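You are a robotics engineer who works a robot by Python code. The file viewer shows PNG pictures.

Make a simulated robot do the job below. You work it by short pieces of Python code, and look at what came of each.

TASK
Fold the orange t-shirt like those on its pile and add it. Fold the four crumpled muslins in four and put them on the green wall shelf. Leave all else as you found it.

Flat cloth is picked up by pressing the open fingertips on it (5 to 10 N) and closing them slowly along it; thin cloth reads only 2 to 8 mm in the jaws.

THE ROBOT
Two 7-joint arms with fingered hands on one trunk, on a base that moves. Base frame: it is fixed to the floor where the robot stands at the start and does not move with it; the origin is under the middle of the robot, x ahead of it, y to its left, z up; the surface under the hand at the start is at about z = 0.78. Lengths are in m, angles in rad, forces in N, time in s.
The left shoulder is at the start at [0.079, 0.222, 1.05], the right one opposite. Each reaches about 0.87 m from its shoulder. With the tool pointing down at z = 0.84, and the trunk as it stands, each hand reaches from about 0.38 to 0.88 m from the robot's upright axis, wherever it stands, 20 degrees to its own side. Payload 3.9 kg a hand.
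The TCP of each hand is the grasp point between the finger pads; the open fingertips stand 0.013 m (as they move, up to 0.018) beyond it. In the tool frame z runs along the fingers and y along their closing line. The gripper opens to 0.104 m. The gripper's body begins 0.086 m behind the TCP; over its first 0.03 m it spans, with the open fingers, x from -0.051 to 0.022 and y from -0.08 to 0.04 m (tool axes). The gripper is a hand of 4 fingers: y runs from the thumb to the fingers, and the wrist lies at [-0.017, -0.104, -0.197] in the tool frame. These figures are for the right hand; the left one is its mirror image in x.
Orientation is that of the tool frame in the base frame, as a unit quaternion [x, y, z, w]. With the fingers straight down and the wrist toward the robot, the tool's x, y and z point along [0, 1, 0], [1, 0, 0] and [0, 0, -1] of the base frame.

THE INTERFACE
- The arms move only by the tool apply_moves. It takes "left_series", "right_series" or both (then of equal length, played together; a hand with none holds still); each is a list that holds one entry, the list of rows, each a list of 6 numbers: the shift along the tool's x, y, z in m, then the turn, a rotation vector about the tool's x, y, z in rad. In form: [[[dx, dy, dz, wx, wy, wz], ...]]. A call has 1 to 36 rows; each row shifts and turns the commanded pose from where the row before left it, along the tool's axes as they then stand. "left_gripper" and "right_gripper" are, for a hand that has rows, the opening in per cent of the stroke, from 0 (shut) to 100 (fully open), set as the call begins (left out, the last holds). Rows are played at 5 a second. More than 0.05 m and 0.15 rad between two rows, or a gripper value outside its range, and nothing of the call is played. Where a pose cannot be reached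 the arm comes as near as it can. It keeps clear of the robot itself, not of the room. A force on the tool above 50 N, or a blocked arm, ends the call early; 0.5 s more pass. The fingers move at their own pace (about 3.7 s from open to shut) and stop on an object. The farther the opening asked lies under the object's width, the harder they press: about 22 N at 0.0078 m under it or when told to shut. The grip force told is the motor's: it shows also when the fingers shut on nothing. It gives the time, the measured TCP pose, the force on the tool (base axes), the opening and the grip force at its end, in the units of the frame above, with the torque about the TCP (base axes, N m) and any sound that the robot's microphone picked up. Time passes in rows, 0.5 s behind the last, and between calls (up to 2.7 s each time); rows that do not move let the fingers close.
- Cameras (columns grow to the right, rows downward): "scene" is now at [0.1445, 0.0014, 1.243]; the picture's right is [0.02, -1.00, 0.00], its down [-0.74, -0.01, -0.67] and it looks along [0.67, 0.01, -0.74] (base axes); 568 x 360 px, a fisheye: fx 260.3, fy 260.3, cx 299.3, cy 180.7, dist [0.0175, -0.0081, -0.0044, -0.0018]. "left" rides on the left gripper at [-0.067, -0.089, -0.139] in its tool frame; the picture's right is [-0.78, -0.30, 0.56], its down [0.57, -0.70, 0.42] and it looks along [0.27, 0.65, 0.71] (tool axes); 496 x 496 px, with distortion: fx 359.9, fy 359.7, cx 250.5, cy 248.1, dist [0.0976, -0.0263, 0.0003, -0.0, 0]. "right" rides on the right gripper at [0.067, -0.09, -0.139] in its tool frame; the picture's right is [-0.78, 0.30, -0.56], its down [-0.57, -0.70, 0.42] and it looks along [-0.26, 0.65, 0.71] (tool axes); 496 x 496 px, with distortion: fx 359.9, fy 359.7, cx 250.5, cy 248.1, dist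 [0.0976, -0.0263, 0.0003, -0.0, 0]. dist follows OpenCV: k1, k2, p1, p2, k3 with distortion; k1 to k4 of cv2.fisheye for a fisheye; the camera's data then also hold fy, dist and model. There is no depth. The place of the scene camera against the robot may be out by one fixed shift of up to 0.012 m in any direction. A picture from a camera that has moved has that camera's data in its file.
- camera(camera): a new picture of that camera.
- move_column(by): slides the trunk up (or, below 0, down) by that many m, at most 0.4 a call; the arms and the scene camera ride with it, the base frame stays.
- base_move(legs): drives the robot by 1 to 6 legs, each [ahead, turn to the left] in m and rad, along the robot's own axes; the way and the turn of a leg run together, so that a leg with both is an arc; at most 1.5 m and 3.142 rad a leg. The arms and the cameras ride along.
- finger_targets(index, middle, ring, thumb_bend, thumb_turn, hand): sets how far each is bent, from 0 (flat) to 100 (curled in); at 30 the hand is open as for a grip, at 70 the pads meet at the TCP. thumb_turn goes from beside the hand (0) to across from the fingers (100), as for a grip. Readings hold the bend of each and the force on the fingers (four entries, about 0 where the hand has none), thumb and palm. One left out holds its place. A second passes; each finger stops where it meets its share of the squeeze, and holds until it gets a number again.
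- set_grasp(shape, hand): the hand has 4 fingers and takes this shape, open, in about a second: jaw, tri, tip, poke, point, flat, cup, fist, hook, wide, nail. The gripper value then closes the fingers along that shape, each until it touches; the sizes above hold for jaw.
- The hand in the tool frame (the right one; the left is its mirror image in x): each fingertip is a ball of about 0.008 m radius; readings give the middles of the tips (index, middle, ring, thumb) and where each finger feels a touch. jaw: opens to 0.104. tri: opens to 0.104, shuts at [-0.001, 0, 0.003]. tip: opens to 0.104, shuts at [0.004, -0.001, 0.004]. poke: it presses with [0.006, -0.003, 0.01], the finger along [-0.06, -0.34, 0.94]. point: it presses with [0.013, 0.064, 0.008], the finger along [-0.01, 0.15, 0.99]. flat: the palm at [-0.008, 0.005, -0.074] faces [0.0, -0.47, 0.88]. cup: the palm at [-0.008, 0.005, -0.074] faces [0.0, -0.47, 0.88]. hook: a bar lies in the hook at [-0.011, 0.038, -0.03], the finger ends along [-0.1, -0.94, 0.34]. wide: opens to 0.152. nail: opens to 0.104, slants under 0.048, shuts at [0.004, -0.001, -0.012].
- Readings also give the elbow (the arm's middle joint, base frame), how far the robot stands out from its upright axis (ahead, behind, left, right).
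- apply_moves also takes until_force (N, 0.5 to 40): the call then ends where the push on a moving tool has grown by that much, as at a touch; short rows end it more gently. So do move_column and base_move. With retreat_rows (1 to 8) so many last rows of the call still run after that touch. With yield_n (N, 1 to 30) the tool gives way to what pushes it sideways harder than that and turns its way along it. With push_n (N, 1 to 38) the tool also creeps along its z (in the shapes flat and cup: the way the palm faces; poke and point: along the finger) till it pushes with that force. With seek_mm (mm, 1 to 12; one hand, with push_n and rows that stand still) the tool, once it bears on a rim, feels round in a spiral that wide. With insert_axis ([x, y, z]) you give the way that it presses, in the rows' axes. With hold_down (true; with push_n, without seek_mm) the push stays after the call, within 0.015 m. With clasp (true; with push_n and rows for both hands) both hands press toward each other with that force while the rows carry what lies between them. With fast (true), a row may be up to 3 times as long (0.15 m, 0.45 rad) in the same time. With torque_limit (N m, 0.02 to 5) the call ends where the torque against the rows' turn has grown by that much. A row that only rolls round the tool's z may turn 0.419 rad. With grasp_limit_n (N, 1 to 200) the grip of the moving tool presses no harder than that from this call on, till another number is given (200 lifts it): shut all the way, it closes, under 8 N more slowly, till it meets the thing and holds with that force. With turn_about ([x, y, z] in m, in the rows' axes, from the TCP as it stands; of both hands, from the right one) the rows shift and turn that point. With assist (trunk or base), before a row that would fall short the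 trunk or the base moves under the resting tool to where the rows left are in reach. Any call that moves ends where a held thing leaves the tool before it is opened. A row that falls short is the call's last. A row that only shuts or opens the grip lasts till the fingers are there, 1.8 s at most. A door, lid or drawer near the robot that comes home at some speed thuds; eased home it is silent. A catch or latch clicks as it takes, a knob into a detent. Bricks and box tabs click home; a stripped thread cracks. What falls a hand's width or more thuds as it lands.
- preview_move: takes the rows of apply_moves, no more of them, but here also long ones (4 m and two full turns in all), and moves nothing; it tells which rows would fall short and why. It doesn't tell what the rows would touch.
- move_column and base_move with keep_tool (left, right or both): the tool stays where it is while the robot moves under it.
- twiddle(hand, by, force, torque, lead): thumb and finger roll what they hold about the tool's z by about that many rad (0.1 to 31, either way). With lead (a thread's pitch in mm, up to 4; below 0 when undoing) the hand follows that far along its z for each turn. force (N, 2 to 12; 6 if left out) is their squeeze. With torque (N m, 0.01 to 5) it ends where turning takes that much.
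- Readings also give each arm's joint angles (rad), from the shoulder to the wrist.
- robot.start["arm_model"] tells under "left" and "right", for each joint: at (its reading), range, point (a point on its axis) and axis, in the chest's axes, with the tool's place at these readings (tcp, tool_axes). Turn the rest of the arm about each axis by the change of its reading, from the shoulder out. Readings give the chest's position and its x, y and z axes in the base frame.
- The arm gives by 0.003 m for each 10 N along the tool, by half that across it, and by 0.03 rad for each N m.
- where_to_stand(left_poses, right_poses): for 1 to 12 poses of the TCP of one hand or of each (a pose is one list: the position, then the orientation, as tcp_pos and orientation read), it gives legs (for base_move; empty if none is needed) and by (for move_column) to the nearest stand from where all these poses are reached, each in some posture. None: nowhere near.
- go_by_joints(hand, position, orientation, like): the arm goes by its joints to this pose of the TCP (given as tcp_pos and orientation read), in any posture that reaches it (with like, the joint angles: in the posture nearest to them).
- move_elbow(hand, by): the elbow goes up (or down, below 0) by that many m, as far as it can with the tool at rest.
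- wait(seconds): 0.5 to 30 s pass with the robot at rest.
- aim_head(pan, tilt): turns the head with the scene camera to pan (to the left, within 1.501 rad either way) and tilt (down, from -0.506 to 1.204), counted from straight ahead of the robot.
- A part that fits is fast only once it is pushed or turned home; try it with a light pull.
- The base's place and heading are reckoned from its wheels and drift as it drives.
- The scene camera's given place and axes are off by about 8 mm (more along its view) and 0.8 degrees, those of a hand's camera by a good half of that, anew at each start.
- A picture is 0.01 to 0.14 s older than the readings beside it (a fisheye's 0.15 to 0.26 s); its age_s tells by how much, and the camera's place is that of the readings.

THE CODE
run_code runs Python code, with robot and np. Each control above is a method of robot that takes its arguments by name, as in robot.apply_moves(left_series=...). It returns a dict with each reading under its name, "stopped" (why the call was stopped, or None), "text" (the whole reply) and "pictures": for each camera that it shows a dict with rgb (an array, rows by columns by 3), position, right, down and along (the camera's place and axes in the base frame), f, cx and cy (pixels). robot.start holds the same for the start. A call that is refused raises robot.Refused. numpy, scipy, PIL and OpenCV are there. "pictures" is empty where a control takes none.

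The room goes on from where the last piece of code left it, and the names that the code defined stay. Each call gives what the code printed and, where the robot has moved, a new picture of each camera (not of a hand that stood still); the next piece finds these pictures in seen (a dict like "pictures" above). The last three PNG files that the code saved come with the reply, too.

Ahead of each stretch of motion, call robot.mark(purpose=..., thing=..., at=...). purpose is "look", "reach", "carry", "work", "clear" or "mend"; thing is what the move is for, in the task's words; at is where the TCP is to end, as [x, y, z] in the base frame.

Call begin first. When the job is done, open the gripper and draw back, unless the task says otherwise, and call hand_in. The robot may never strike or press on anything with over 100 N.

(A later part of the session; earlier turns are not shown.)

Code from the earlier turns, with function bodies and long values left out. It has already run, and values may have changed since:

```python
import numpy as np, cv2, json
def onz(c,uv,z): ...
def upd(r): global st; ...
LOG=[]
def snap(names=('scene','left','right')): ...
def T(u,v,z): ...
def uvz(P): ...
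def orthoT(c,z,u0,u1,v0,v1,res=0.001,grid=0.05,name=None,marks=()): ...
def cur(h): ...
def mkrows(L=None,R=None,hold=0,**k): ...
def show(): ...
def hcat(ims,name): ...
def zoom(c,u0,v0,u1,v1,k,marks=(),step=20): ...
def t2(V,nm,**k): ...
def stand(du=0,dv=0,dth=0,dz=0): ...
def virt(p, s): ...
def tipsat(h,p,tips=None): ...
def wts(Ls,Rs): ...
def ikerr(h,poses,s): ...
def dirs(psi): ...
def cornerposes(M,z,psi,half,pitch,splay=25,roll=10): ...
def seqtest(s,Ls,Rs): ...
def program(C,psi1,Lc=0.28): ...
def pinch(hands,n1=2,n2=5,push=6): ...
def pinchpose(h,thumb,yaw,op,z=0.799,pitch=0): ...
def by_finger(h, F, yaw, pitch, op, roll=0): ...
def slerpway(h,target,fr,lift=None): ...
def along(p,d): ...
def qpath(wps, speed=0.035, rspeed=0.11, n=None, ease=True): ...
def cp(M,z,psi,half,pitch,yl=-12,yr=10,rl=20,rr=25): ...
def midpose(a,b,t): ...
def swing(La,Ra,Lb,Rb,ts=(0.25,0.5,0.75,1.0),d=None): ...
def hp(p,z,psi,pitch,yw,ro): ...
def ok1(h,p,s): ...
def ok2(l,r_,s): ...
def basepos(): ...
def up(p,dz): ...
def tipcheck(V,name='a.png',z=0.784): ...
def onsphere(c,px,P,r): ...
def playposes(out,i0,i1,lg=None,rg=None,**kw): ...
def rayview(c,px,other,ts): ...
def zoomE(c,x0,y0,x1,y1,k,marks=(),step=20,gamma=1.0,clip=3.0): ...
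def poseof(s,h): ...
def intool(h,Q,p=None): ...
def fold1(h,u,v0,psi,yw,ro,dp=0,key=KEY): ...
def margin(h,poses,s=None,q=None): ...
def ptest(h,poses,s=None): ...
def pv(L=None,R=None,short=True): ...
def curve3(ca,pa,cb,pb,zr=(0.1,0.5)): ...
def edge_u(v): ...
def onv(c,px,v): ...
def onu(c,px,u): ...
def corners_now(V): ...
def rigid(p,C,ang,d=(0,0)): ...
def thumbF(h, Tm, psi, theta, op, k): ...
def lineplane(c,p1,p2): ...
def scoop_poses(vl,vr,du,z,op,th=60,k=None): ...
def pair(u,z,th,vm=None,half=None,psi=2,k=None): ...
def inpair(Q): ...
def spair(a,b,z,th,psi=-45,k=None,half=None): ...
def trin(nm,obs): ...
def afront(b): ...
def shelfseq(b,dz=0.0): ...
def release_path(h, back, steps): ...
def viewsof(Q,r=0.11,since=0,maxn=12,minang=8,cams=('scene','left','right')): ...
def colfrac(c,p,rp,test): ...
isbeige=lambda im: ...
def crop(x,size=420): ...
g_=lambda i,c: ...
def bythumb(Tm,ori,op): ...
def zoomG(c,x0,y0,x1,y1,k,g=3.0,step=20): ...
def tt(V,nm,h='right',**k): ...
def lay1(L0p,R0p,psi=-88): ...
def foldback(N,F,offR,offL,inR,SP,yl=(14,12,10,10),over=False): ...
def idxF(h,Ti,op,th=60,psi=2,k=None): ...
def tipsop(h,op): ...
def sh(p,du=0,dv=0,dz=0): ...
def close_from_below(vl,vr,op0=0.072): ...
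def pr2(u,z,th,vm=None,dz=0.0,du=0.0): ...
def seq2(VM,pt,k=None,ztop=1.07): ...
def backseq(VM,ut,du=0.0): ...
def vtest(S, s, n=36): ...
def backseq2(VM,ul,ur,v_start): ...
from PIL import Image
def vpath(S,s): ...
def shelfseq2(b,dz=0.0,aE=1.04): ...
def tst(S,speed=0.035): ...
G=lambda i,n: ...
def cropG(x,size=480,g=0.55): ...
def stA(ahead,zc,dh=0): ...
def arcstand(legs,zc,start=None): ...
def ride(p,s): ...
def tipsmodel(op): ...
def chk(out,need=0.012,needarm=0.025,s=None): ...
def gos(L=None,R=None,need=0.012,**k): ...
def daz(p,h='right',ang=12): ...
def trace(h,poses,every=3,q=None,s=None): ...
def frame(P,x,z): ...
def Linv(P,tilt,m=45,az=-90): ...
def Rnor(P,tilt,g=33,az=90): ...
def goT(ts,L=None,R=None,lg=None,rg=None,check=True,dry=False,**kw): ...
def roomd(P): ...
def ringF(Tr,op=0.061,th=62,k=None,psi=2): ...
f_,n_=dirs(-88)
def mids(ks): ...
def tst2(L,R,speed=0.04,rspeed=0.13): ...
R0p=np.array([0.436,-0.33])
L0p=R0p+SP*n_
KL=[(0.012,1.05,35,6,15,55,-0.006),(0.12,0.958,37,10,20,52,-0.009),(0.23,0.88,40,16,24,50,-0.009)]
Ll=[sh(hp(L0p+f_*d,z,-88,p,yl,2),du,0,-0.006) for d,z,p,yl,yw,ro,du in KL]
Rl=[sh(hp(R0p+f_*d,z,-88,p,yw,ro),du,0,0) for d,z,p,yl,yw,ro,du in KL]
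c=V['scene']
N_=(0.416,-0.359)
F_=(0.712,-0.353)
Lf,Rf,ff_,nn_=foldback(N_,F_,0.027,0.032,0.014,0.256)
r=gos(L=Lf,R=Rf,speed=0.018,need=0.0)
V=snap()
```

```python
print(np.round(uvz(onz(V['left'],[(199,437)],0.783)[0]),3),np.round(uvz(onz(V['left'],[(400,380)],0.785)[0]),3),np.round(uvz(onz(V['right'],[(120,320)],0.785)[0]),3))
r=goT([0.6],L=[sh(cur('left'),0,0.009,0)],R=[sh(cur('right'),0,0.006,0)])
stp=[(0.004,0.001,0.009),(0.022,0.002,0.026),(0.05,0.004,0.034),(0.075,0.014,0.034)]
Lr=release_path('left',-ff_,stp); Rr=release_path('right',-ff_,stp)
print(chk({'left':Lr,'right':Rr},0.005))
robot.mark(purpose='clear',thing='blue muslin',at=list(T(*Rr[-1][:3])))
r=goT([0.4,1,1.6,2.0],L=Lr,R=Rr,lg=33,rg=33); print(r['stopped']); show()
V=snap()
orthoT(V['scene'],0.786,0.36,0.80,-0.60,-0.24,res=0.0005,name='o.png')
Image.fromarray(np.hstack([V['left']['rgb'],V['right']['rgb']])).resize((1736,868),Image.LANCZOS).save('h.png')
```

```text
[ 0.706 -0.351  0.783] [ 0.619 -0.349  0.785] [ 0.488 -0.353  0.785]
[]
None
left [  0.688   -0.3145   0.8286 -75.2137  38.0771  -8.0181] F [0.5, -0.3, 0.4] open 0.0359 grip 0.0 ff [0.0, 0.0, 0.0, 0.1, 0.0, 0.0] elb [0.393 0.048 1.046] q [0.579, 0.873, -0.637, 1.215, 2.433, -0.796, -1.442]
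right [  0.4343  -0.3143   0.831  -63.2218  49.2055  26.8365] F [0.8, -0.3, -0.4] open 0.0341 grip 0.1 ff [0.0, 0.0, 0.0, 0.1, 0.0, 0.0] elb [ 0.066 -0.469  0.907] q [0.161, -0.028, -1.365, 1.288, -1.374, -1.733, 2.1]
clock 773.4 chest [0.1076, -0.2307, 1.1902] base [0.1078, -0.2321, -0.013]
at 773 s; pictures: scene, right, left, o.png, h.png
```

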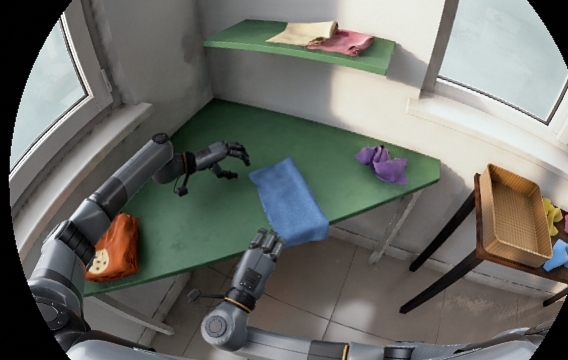

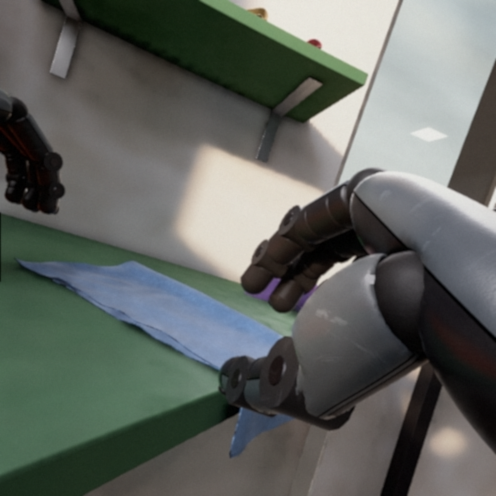

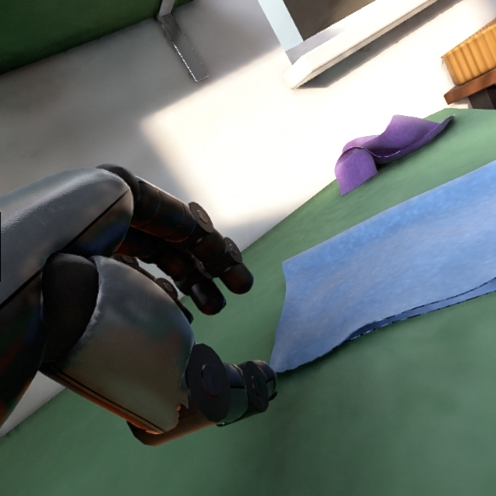

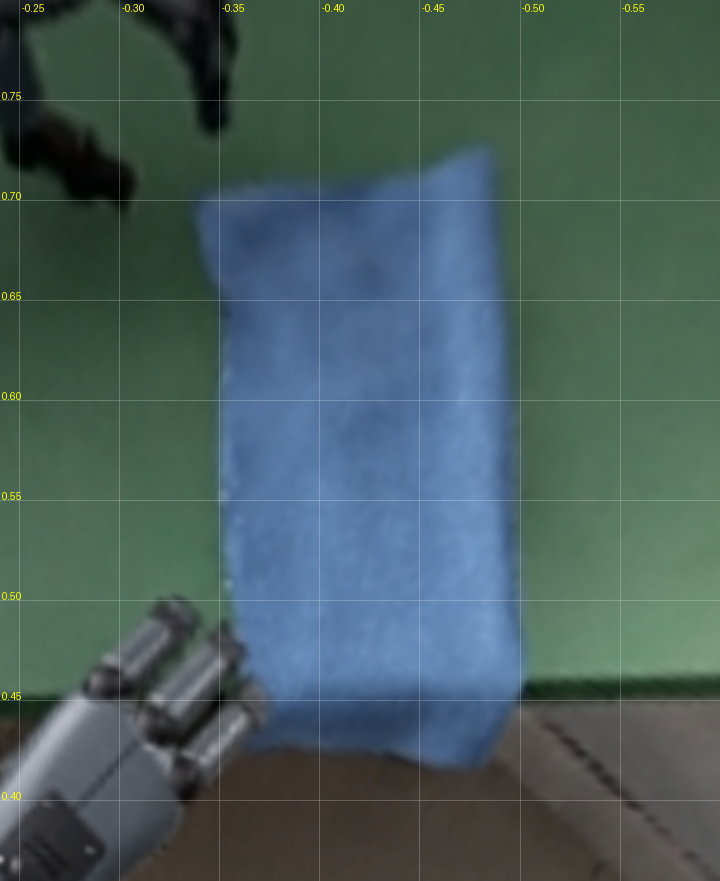

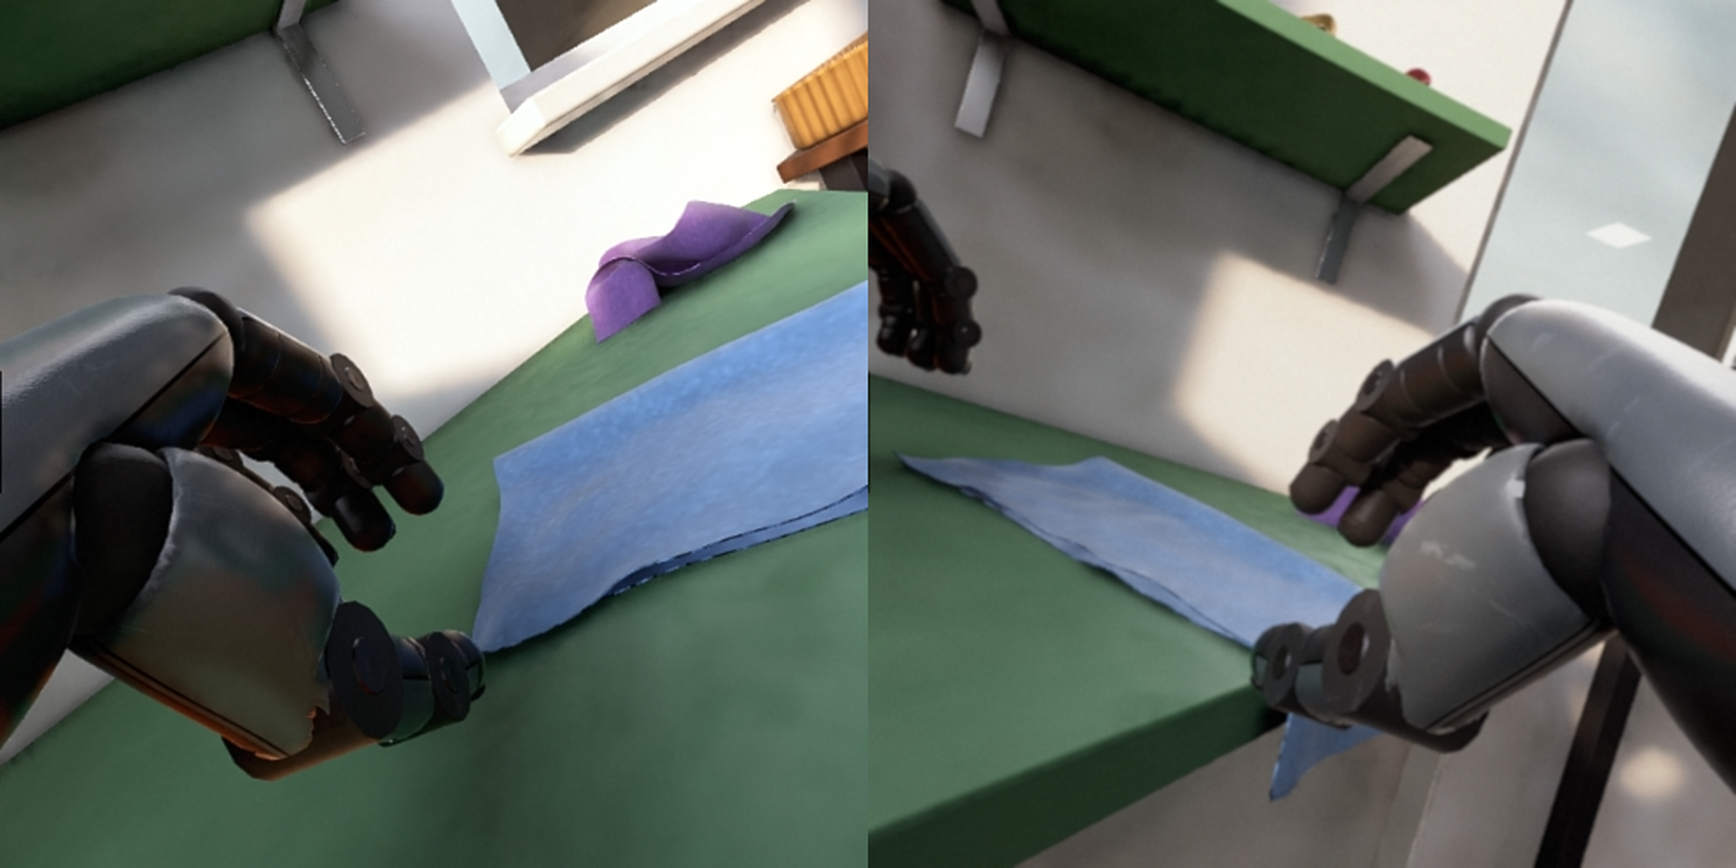

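```python
vl,vr=-0.380,-0.471
Lt,Rt=scoop_poses(vl,vr,-0.075,0.722,0.068)
print(np.round(Lt,3),np.round(Rt,3))
cl,cr=cur('left'),cur('right')
Lp=[[0.65,-0.285,0.885,-65,42,-4],[0.50,-0.30,0.895,-45,52,3],[0.405,-0.355,0.83,-32,59,8],Lt]
Rp=[[0.40,-0.35,0.85,-45,52,22],[0.375,-0.44,0.83,-12,56,10],[0.385,-0.465,0.785,15,60,1],Rt]
a,out=mkrows(Lp,Rp,speed=0.035,rspeed=0.12); print(len(out['left']))
print([l[:260] for l in robot.preview_move(**a)['text'].split('\n') if 'fingertips' not in l],chk(out,0.012))
trace('left',out['left'],4); trace('right',out['right'],4)
print(np.round(np.linalg.norm(out['left'][:,:3]-out['right'][:,:3],axis=1),3))
```

```text
[  0.399  -0.389   0.761 -28.665  60.968   9.84 ] [ 0.403 -0.464  0.761 22.32  61.432 -0.769]
15
['every row is in reach'] []
   0 [0.68, -0.31, 0.84, -73.66, 38.62, -7.41] [ 0.54  0.93 -0.63  1.31  2.45 -0.73 -1.42] 0.0
   4 [0.6, -0.28, 0.89, -57.2, 45.62, -1.02] [ 0.01  1.19 -0.39  2.05  2.58 -0.04 -1.52] 0.0
   8 [0.47, -0.31, 0.89, -40.58, 54.38, 4.6] [-0.54  0.63 -0.43  2.44  2.05  0.32 -1.82] 0.0
   12 [0.4, -0.37, 0.8, -29.81, 60.26, 9.04] [-0.51  0.26 -0.9   1.97  1.04  0.8  -1.33] 0.0
   14 [0.4, -0.39, 0.76, -28.67, 60.97, 9.84] [-0.43  0.19 -0.93  1.77  1.01  0.92 -1.27] 0.0
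   0 [0.43, -0.32, 0.84, -60.41, 49.66, 26.17] [ 0.16  0.03 -1.38  1.36 -1.38 -1.71  2.07] 0.0
   4 [0.39, -0.39, 0.85, -32.13, 53.75, 17.56] [ 0.21  0.6  -1.47  1.84 -1.39 -1.43  2.06] 0.0
   8 [0.38, -0.45, 0.82, -3.44, 57.19, 7.11] [ 0.37  0.99 -1.55  1.86 -1.57 -1.16  2.42] 0.0
   12 [0.39, -0.47, 0.77, 19.74, 60.81, -0.32] [ 0.55  0.97 -1.64  1.55 -1.88 -1.09  2.84] 0.0
   14 [0.4, -0.46, 0.76, 22.32, 61.43, -0.77] [ 0.57  0.92 -1.65  1.47 -1.93 -1.1   2.91] 0.0
[0.256 0.261 0.262 0.254 0.24  0.226 0.211 0.196 0.177 0.155 0.135 0.115 0.095 0.081 0.074]
at 773 s; pictures: scene
```

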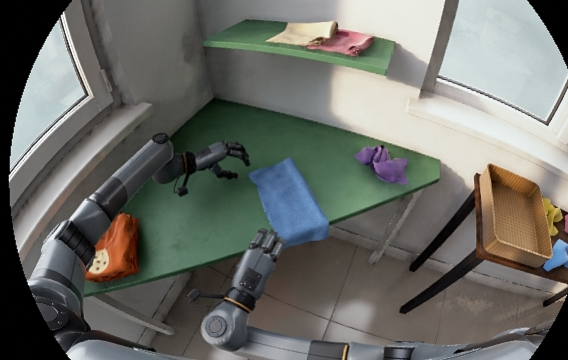

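```python
Lt,Rt=scoop_poses(vl,vr,-0.083,0.724,0.070)
Lp[-1]=Lt; Rp[-1]=Rt; Rp[2][0]=0.378; Lp[2][0]=0.398
robot.mark(purpose='reach',thing='blue muslin',at=list(T(0.447,-0.47,0.794)))
r=gos(L=Lp,R=Rp,lg=68,rg=68,speed=0.035,rspeed=0.12); print(r['stopped']); show()
V=snap()
Image.fromarray(np.hstack([V['left']['rgb'],V['right']['rgb']])).resize((1736,868),Image.LANCZOS).save('h.png')
```

```text
None
left [  0.3913  -0.3902   0.7645 -28.2901  60.8814   9.4993] F [0.8, -0.1, 0.8] open 0.0696 grip 0.1 ff [0.1, 0.0, 0.0, 0.0, 0.1, 0.0] elb [0.094 0.006 0.919] q [-0.36, 0.262, -1.011, 1.799, 1.126, 1.009, -1.333]
right [ 0.3957 -0.463   0.763  22.184  61.4196 -0.9648] F [0.0, -0.4, 0.1] open 0.0714 grip 0.0 ff [0.0, 0.0, 0.0, 0.0, 0.1, 0.1] elb [ 0.061 -0.727  1.033] q [0.56, 0.934, -1.658, 1.496, -1.922, -1.108, 2.889]
clock 776.9 chest [0.1071, -0.2306, 1.191] base [0.1077, -0.2321, -0.014]
at 777 s; pictures: scene, right, left, h.png
```

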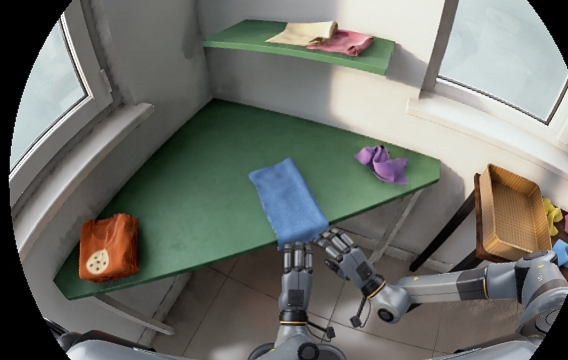

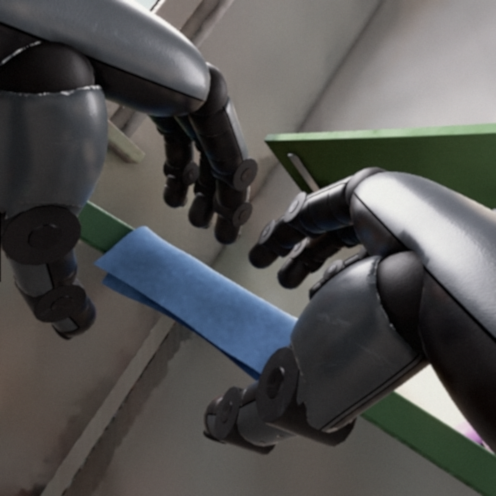

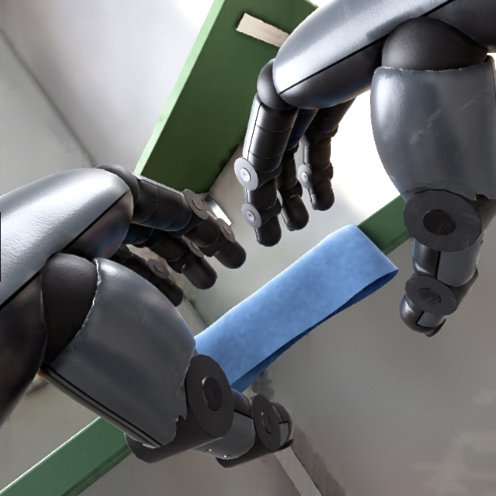

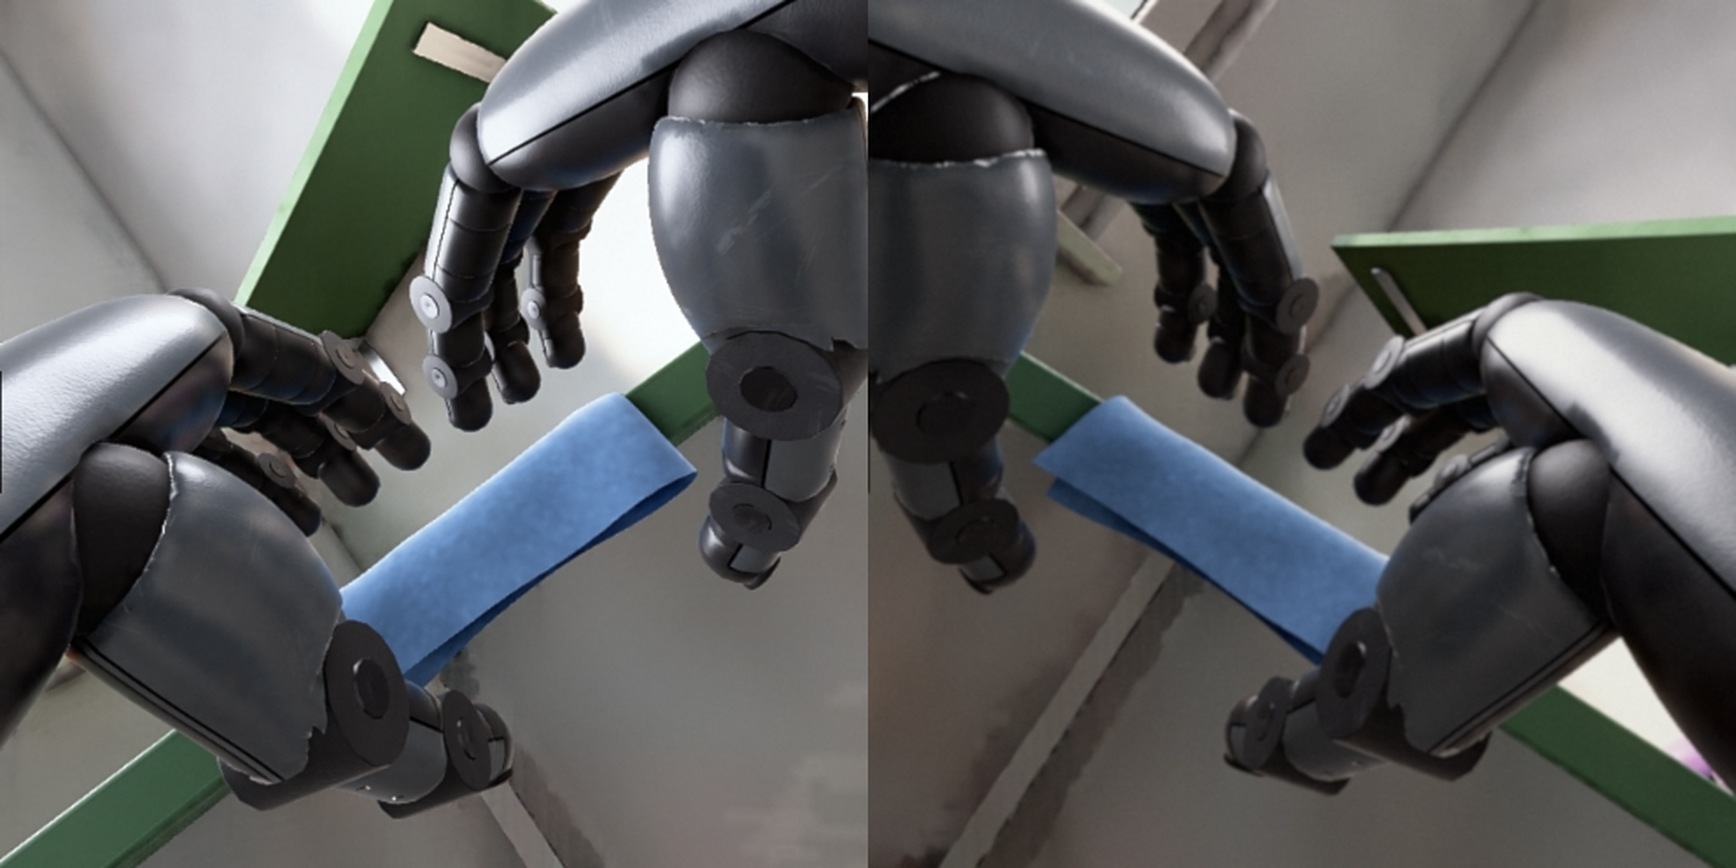

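```python
Vp=LOG[-2]
t2(V,'x',left=(300,335),right=(200,335)) if 0 else None
trin('top left corner',[(V['right'],(95,264)),(Vp['scene'],(283,247))])
trin('lower left corner',[(V['right'],(103,281)),(Vp['right'],(231,457))])
trin('fold corner',[(V['left'],(398,269)),(Vp['scene'],(327,239))])
for cam,pts in(('right',[(95,264),(103,281),(140,301),(180,322),(255,378)]),('left',[(398,269),(350,300),(300,340),(245,390)])):
    print(cam,[np.round(uvz(onu(V[cam],p,0.445)) if 0 else onu(V[cam],p,0.445),3).tolist() for p in pts])
```

```text
top left corner [ 0.445 -0.363  0.746] ab [0.571 0.058] [[12.2, 3.5], [-1.9, 2.0]]
lower left corner [ 0.447 -0.366  0.738] ab [0.574 0.057] [[1.5, -0.7], [-0.5, 1.8]]
fold corner [ 0.433 -0.489  0.741] ab [ 0.652 -0.04 ] [[2.2, -2.2], [-0.7, 0.0]]
right [[0.445, -0.355, 0.743], [0.445, -0.366, 0.737], [0.445, -0.393, 0.74], [0.445, -0.422, 0.742], [0.445, -0.48, 0.74]]
left [[0.445, -0.492, 0.74], [0.445, -0.456, 0.742], [0.445, -0.416, 0.742], [0.445, -0.372, 0.738]]
at 777 s; pictures: none, as the robot has not moved
```

```python
vl,vr=-0.382,-0.472
P=[(-0.04,0.720,0.078),(-0.001,0.721,0.078),(0.0,0.738,0.078),(-0.0105,0.751,0.078),(-0.0125,0.766,0.078)]
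S=[scoop_poses(vl,vr,du,z,op) for du,z,op in P]
r=goT([0.6,1.2,1.6,2.0,2.4],L=[s[0] for s in S],R=[s[1] for s in S],lg=75,rg=75); print(r['stopped']); show()
V=snap()
Image.fromarray(np.hstack([V['left']['rgb'],V['right']['rgb']])).resize((1736,868),Image.LANCZOS).save('h.png')
```

```text
None
left [  0.4636  -0.3923   0.8084 -28.3155  60.7713   9.4062] F [0.8, 0.1, 0.5] open 0.0764 grip 0.1 ff [0.1, 0.0, 0.1, 0.0, 0.0, 0.0] elb [0.114 0.005 0.913] q [-0.309, 0.267, -0.85, 1.941, 1.302, 0.819, -1.473]
right [ 0.4675 -0.4646  0.8094 22.2102 61.475  -0.5071] F [0.1, -0.6, 0.3] open 0.0792 grip 0.1 ff [0.0, 0.0, 0.1, 0.0, 0.0, 0.0] elb [ 0.091 -0.732  1.052] q [0.682, 0.934, -1.592, 1.524, -1.852, -0.962, 2.923]
clock 779.8 chest [0.1074, -0.2306, 1.19] base [0.1078, -0.2321, -0.014]
at 780 s; pictures: scene, right, left, h.png
```

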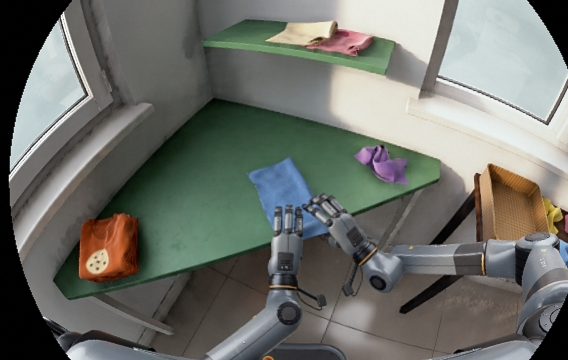

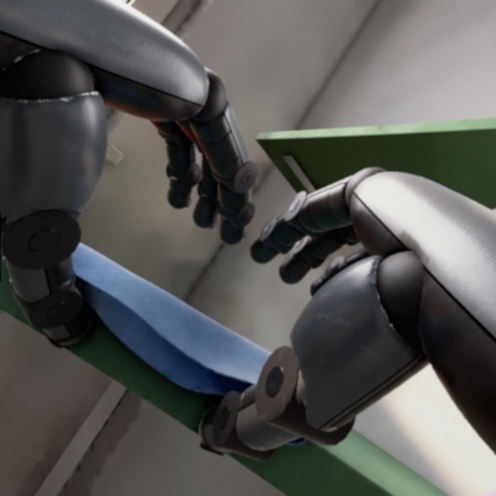

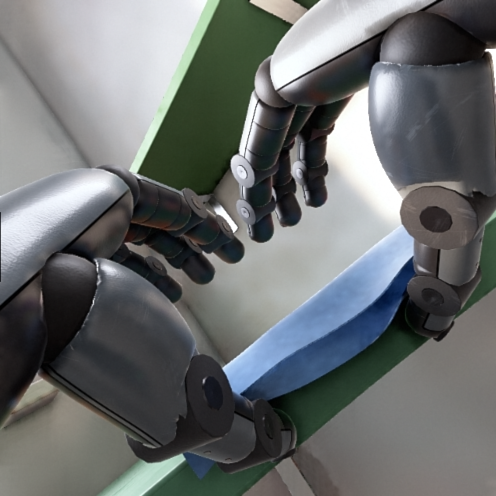

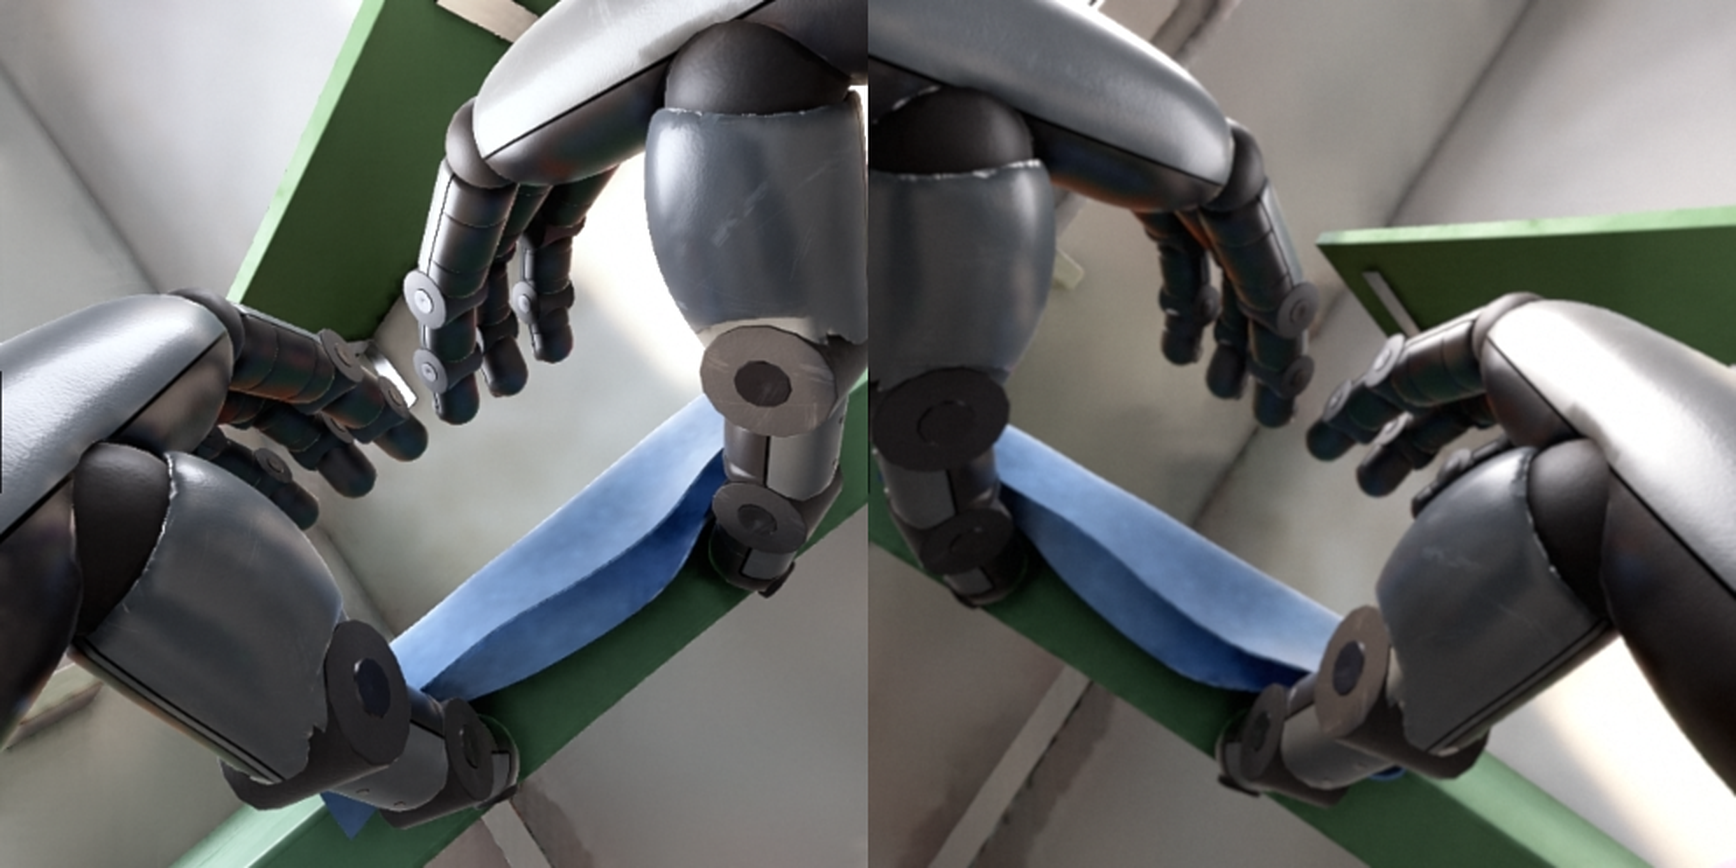

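```python
P=[(-0.014,0.775,0.060),(-0.016,0.781,0.034),(-0.017,0.784,0.006),(-0.017,0.785,0),(-0.017,0.785,0)]
S=[scoop_poses(vl,vr,du,z,op) for du,z,op in P]
r=goT([0.6,1.6,2.6,2.8,3.2],L=[s[0] for s in S],R=[s[1] for s in S],lg=0,rg=0); print(r['stopped']); show()
V=snap()
Image.fromarray(np.hstack([V['left']['rgb'],V['right']['rgb']])).resize((1736,868),Image.LANCZOS).save('h.png')
orthoT(V['scene'],0.786,0.36,0.80,-0.60,-0.24,res=0.0005,name='o.png')
```

```text
None
left [  0.4431  -0.384    0.7944 -29.2837  61.2786  10.6093] F [1.2, -0.7, 1.1] open 0.0 grip 22.3 ff [0.0, 0.0, 0.0, 0.0, 0.0, 0.1] elb [0.109 0.012 0.917] q [-0.33, 0.291, -0.901, 1.911, 1.23, 0.881, -1.412]
right [ 0.4457 -0.47    0.7941 22.2102 61.475  -0.5071] F [-0.3, 0.7, 0.2] open 0.0 grip 21.7 ff [0.0, 0.0, 0.0, 0.0, 0.0, 0.1] elb [ 0.081 -0.733  1.048] q [0.648, 0.944, -1.611, 1.511, -1.885, -1.009, 2.934]
clock 783.4 chest [0.1072, -0.2305, 1.19] base [0.1078, -0.2321, -0.014]
at 784 s; pictures: scene, right, left, h.png, o.png
```

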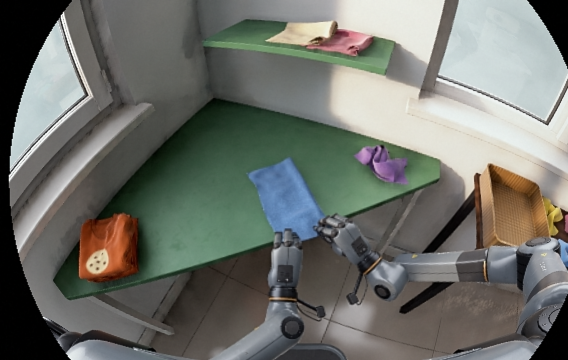

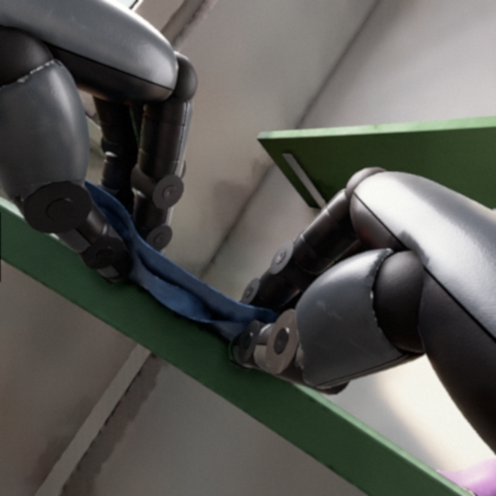

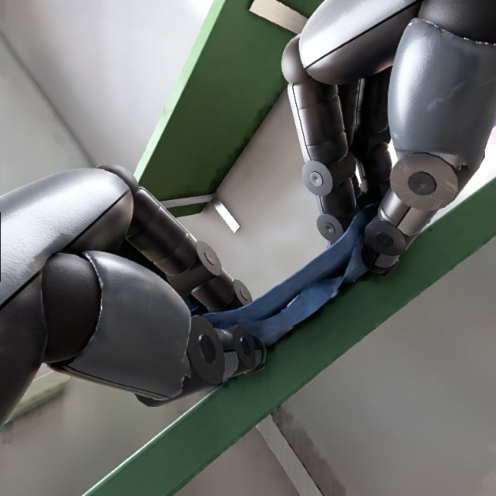

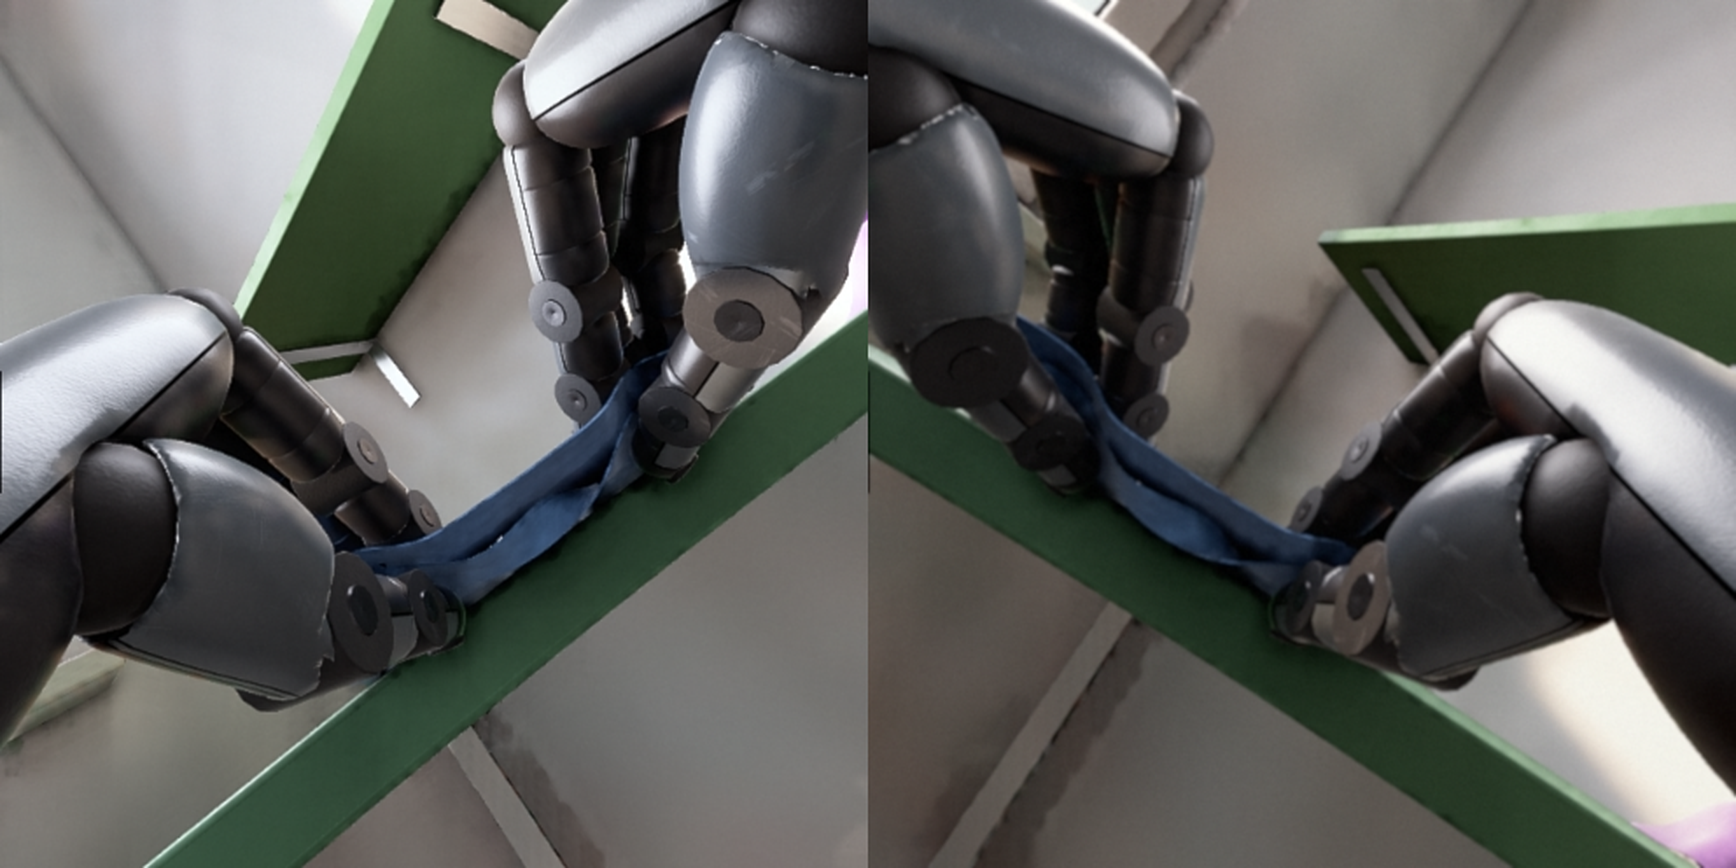

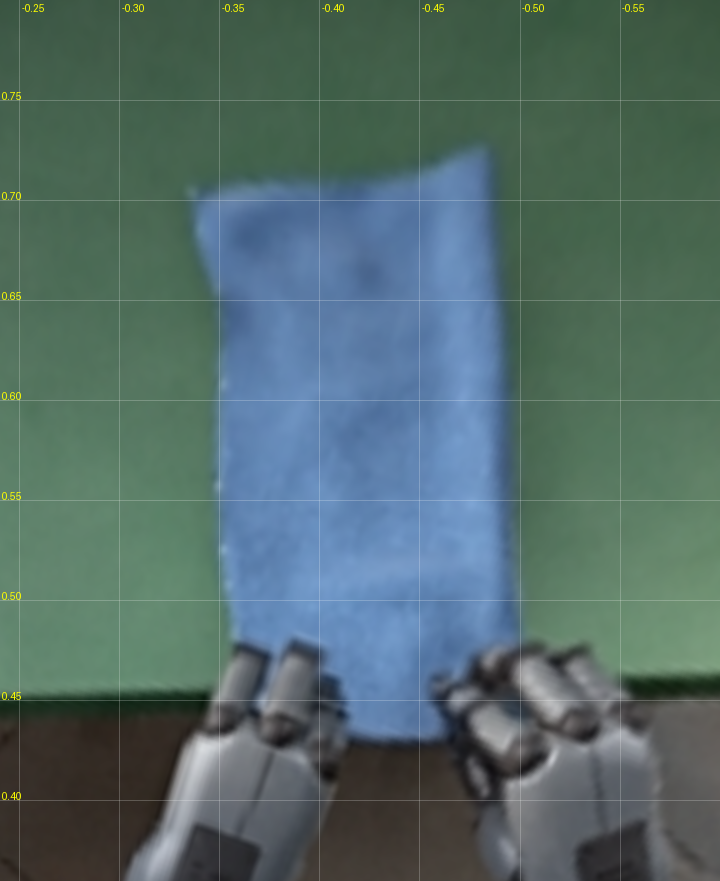

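```python
o=curve3(V['left'],[(230,311),(270,290),(320,255)],V['right'],[(100,190),(140,240),(190,275),(240,302),(280,314)],zr=(0.08,0.25))
for q,d in o: print('top hem',np.round(q,3),round(d,1))
o=curve3(V['left'],[(250,322),(300,299),(335,280)],V['right'],[(125,245),(140,268),(160,298),(190,316),(225,322),(250,322)],zr=(0.08,0.25))
for q,d in o: print('lower hem',np.round(q,3),round(d,1))
HALF=0.0428; DL=0.0
s=stand(dz=0.124)
for VM in (-0.43,-0.45,-0.47):
    lift,lay=seq2(VM,25)
    back=backseq2(VM,0.447,0.447,VM)
    S=lift[2:]+lay+back
    print(VM,pv([virt(x[0],s) for x in S],[virt(x[1],s) for x in S]))
```

```text
top hem [ 0.429 -0.388  0.802] 0.0
top hem [ 0.417 -0.408  0.797] 0.1
top hem [ 0.414 -0.433  0.796] 0.1
lower hem [ 0.437 -0.393  0.793] 1.2
lower hem [ 0.413 -0.415  0.786] 0.1
lower hem [ 0.495 -0.45   0.788] 0.0
-0.43 ["left hand would fall short: row 2, 3 (row 2: the arm would meet the robot's body; short by 0.022 m and 0.052 rad; another posture of the arm reaches the last pose; with a"]
-0.45 ['every row is in reach']
-0.47 ['every row is in reach']
at 787 s; pictures: scene
```

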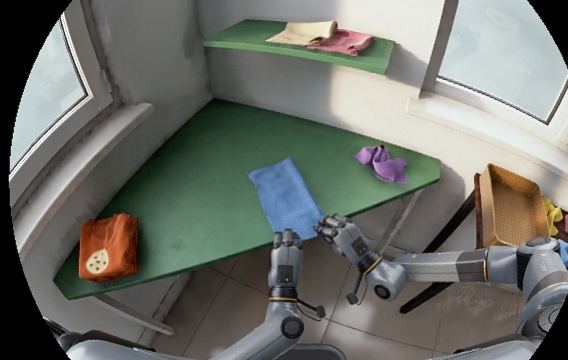

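```python
VM=-0.46; DL=0.002
robot.mark(purpose='work',thing='blue muslin',at=list(T(0.645,VM,0.876)))
r=upd(robot.move_column(by=0.124)); print(r['stopped'])
lift,lay=seq2(VM,25)
S=lift[2:]
print(tst2([x[0] for x in S+lay],[x[1] for x in S+lay],0.025))
r=gos(L=[x[0] for x in S],R=[x[1] for x in S],speed=0.025,hold=2); print(r['stopped']); show()
V=snap()
Image.fromarray(V['scene']['rgb']).resize((1136,720),Image.LANCZOS).save('s.png')
```

```text
None
(['every row is in reach'], 22)
None
left [  0.4259  -0.417    1.0699 -14.4157  28.1847 -10.0179] F [1.4, -2.1, -0.1] open 0.0 grip 22.0 ff [0.0, 0.0, 0.1, 0.1, 0.1, 0.0] elb [ 0.175 -0.023  1.028] q [-0.099, 0.23, -0.689, 2.48, 2.595, 1.304, -2.395]
right [ 0.4294 -0.5017  1.0719 12.5339 27.6333 12.2339] F [-1.0, 2.0, -0.2] open 0.0 grip 21.8 ff [0.1, 0.0, 0.0, 0.0, 0.0, 0.0] elb [ 0.02  -0.78   1.345] q [1.063, 1.546, -1.635, 2.217, -0.977, -0.236, 2.552]
clock 791.1 chest [0.1074, -0.2306, 1.3142] base [0.1077, -0.2322, -0.014]
at 791 s; pictures: scene, right, left, s.png
```

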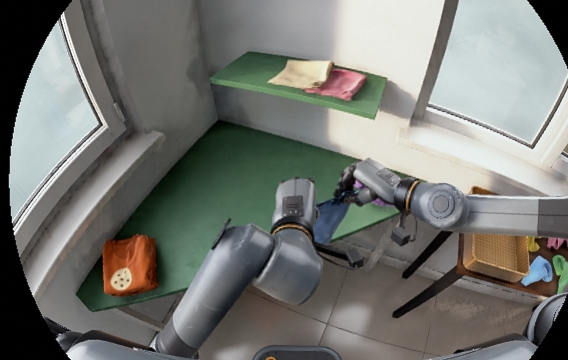

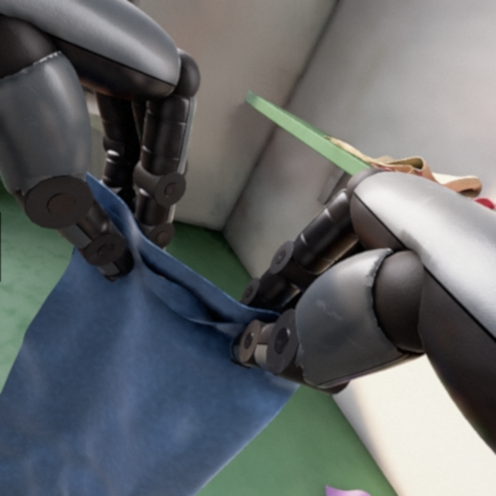

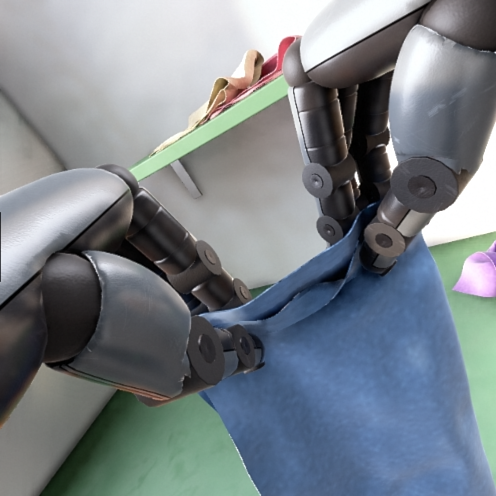

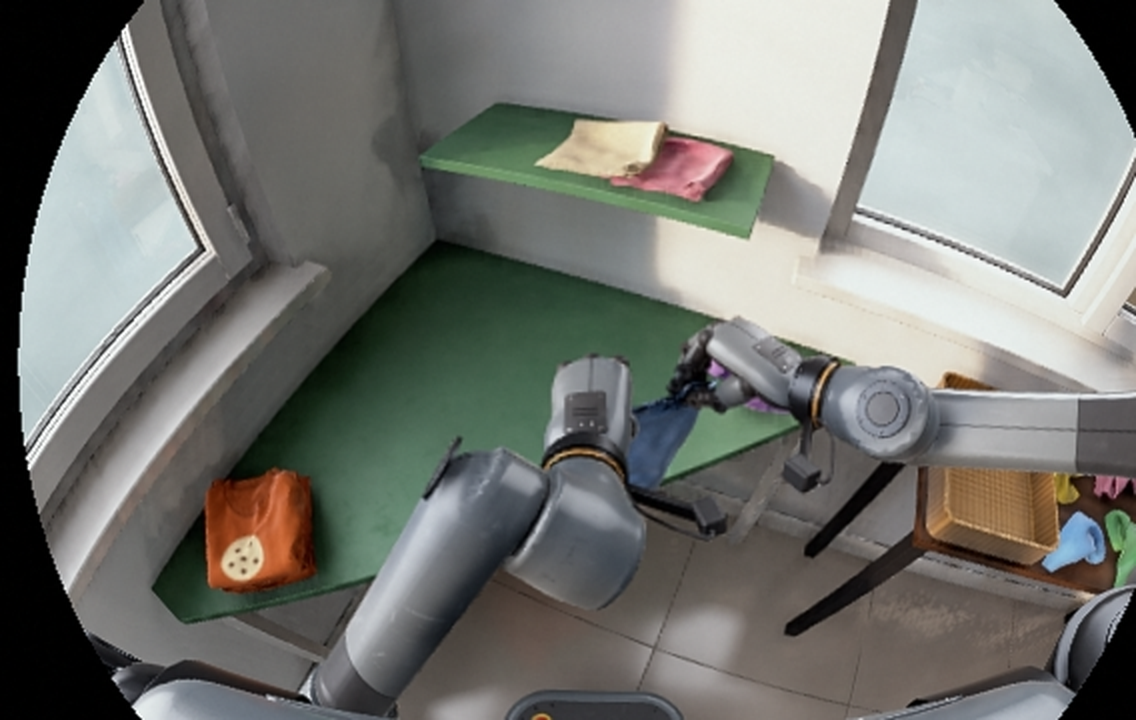

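```python
V=snap()
hcat([zoomE(V['scene'],300,190,370,260,11,clip=3,step=10)],'e0.png')
print(onsphere(V['scene'],(329,245),((np.array(cur('left'))+cur('right'))/2)[:3]+[0,-0.05,0],0.268))
```

```text
[array([ 0.262, -0.379,  1.236]), array([ 0.438, -0.507,  0.803])]
at 793 s; pictures: e0.png
```

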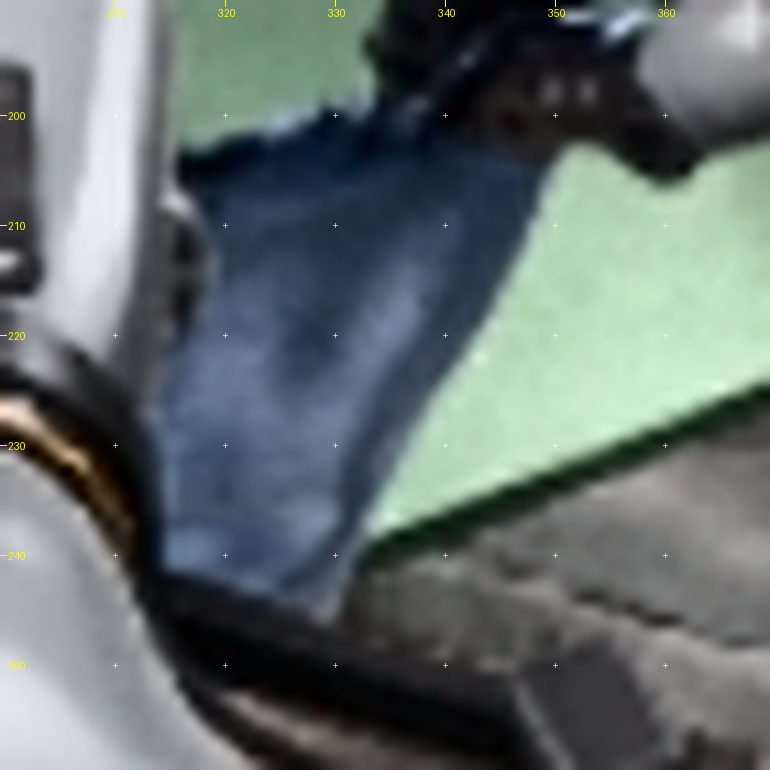

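```python
HALF=0.042
lift,lay=seq2(VM,25)
r=gos(L=[x[0] for x in lay],R=[x[1] for x in lay],speed=0.02); print(r['stopped']); show()
V=snap()
orthoT(V['scene'],0.783,0.36,0.76,-0.62,-0.30,res=0.0005,name='o.png')
Image.fromarray(np.hstack([V['left']['rgb'],V['right']['rgb']])).resize((1736,868),Image.LANCZOS).save('h.png')
```

```text
None
left [  0.6452  -0.4177   0.8759 -14.1675  28.9492  -9.3864] F [2.0, -3.2, 0.2] open 0.0 grip 21.9 ff [0.1, 0.0, 0.0, 0.0, 0.0, 0.0] elb [ 0.278 -0.044  1.047] q [0.227, 0.29, -0.442, 1.545, 2.745, 0.642, -2.145]
right [ 0.6465 -0.5017  0.8762 12.9889 27.5155 12.1657] F [-1.4, 3.3, 0.0] open 0.0 grip 21.8 ff [0.0, 0.0, 0.0, 0.1, 0.0, 0.0] elb [ 0.156 -0.611  1.095] q [0.578, 0.347, -0.757, 0.867, -1.004, 0.312, 1.782]
clock 796.9 chest [0.1076, -0.2305, 1.3143] base [0.1078, -0.2321, -0.014]
at 797 s; pictures: scene, right, left, o.png, h.png
```

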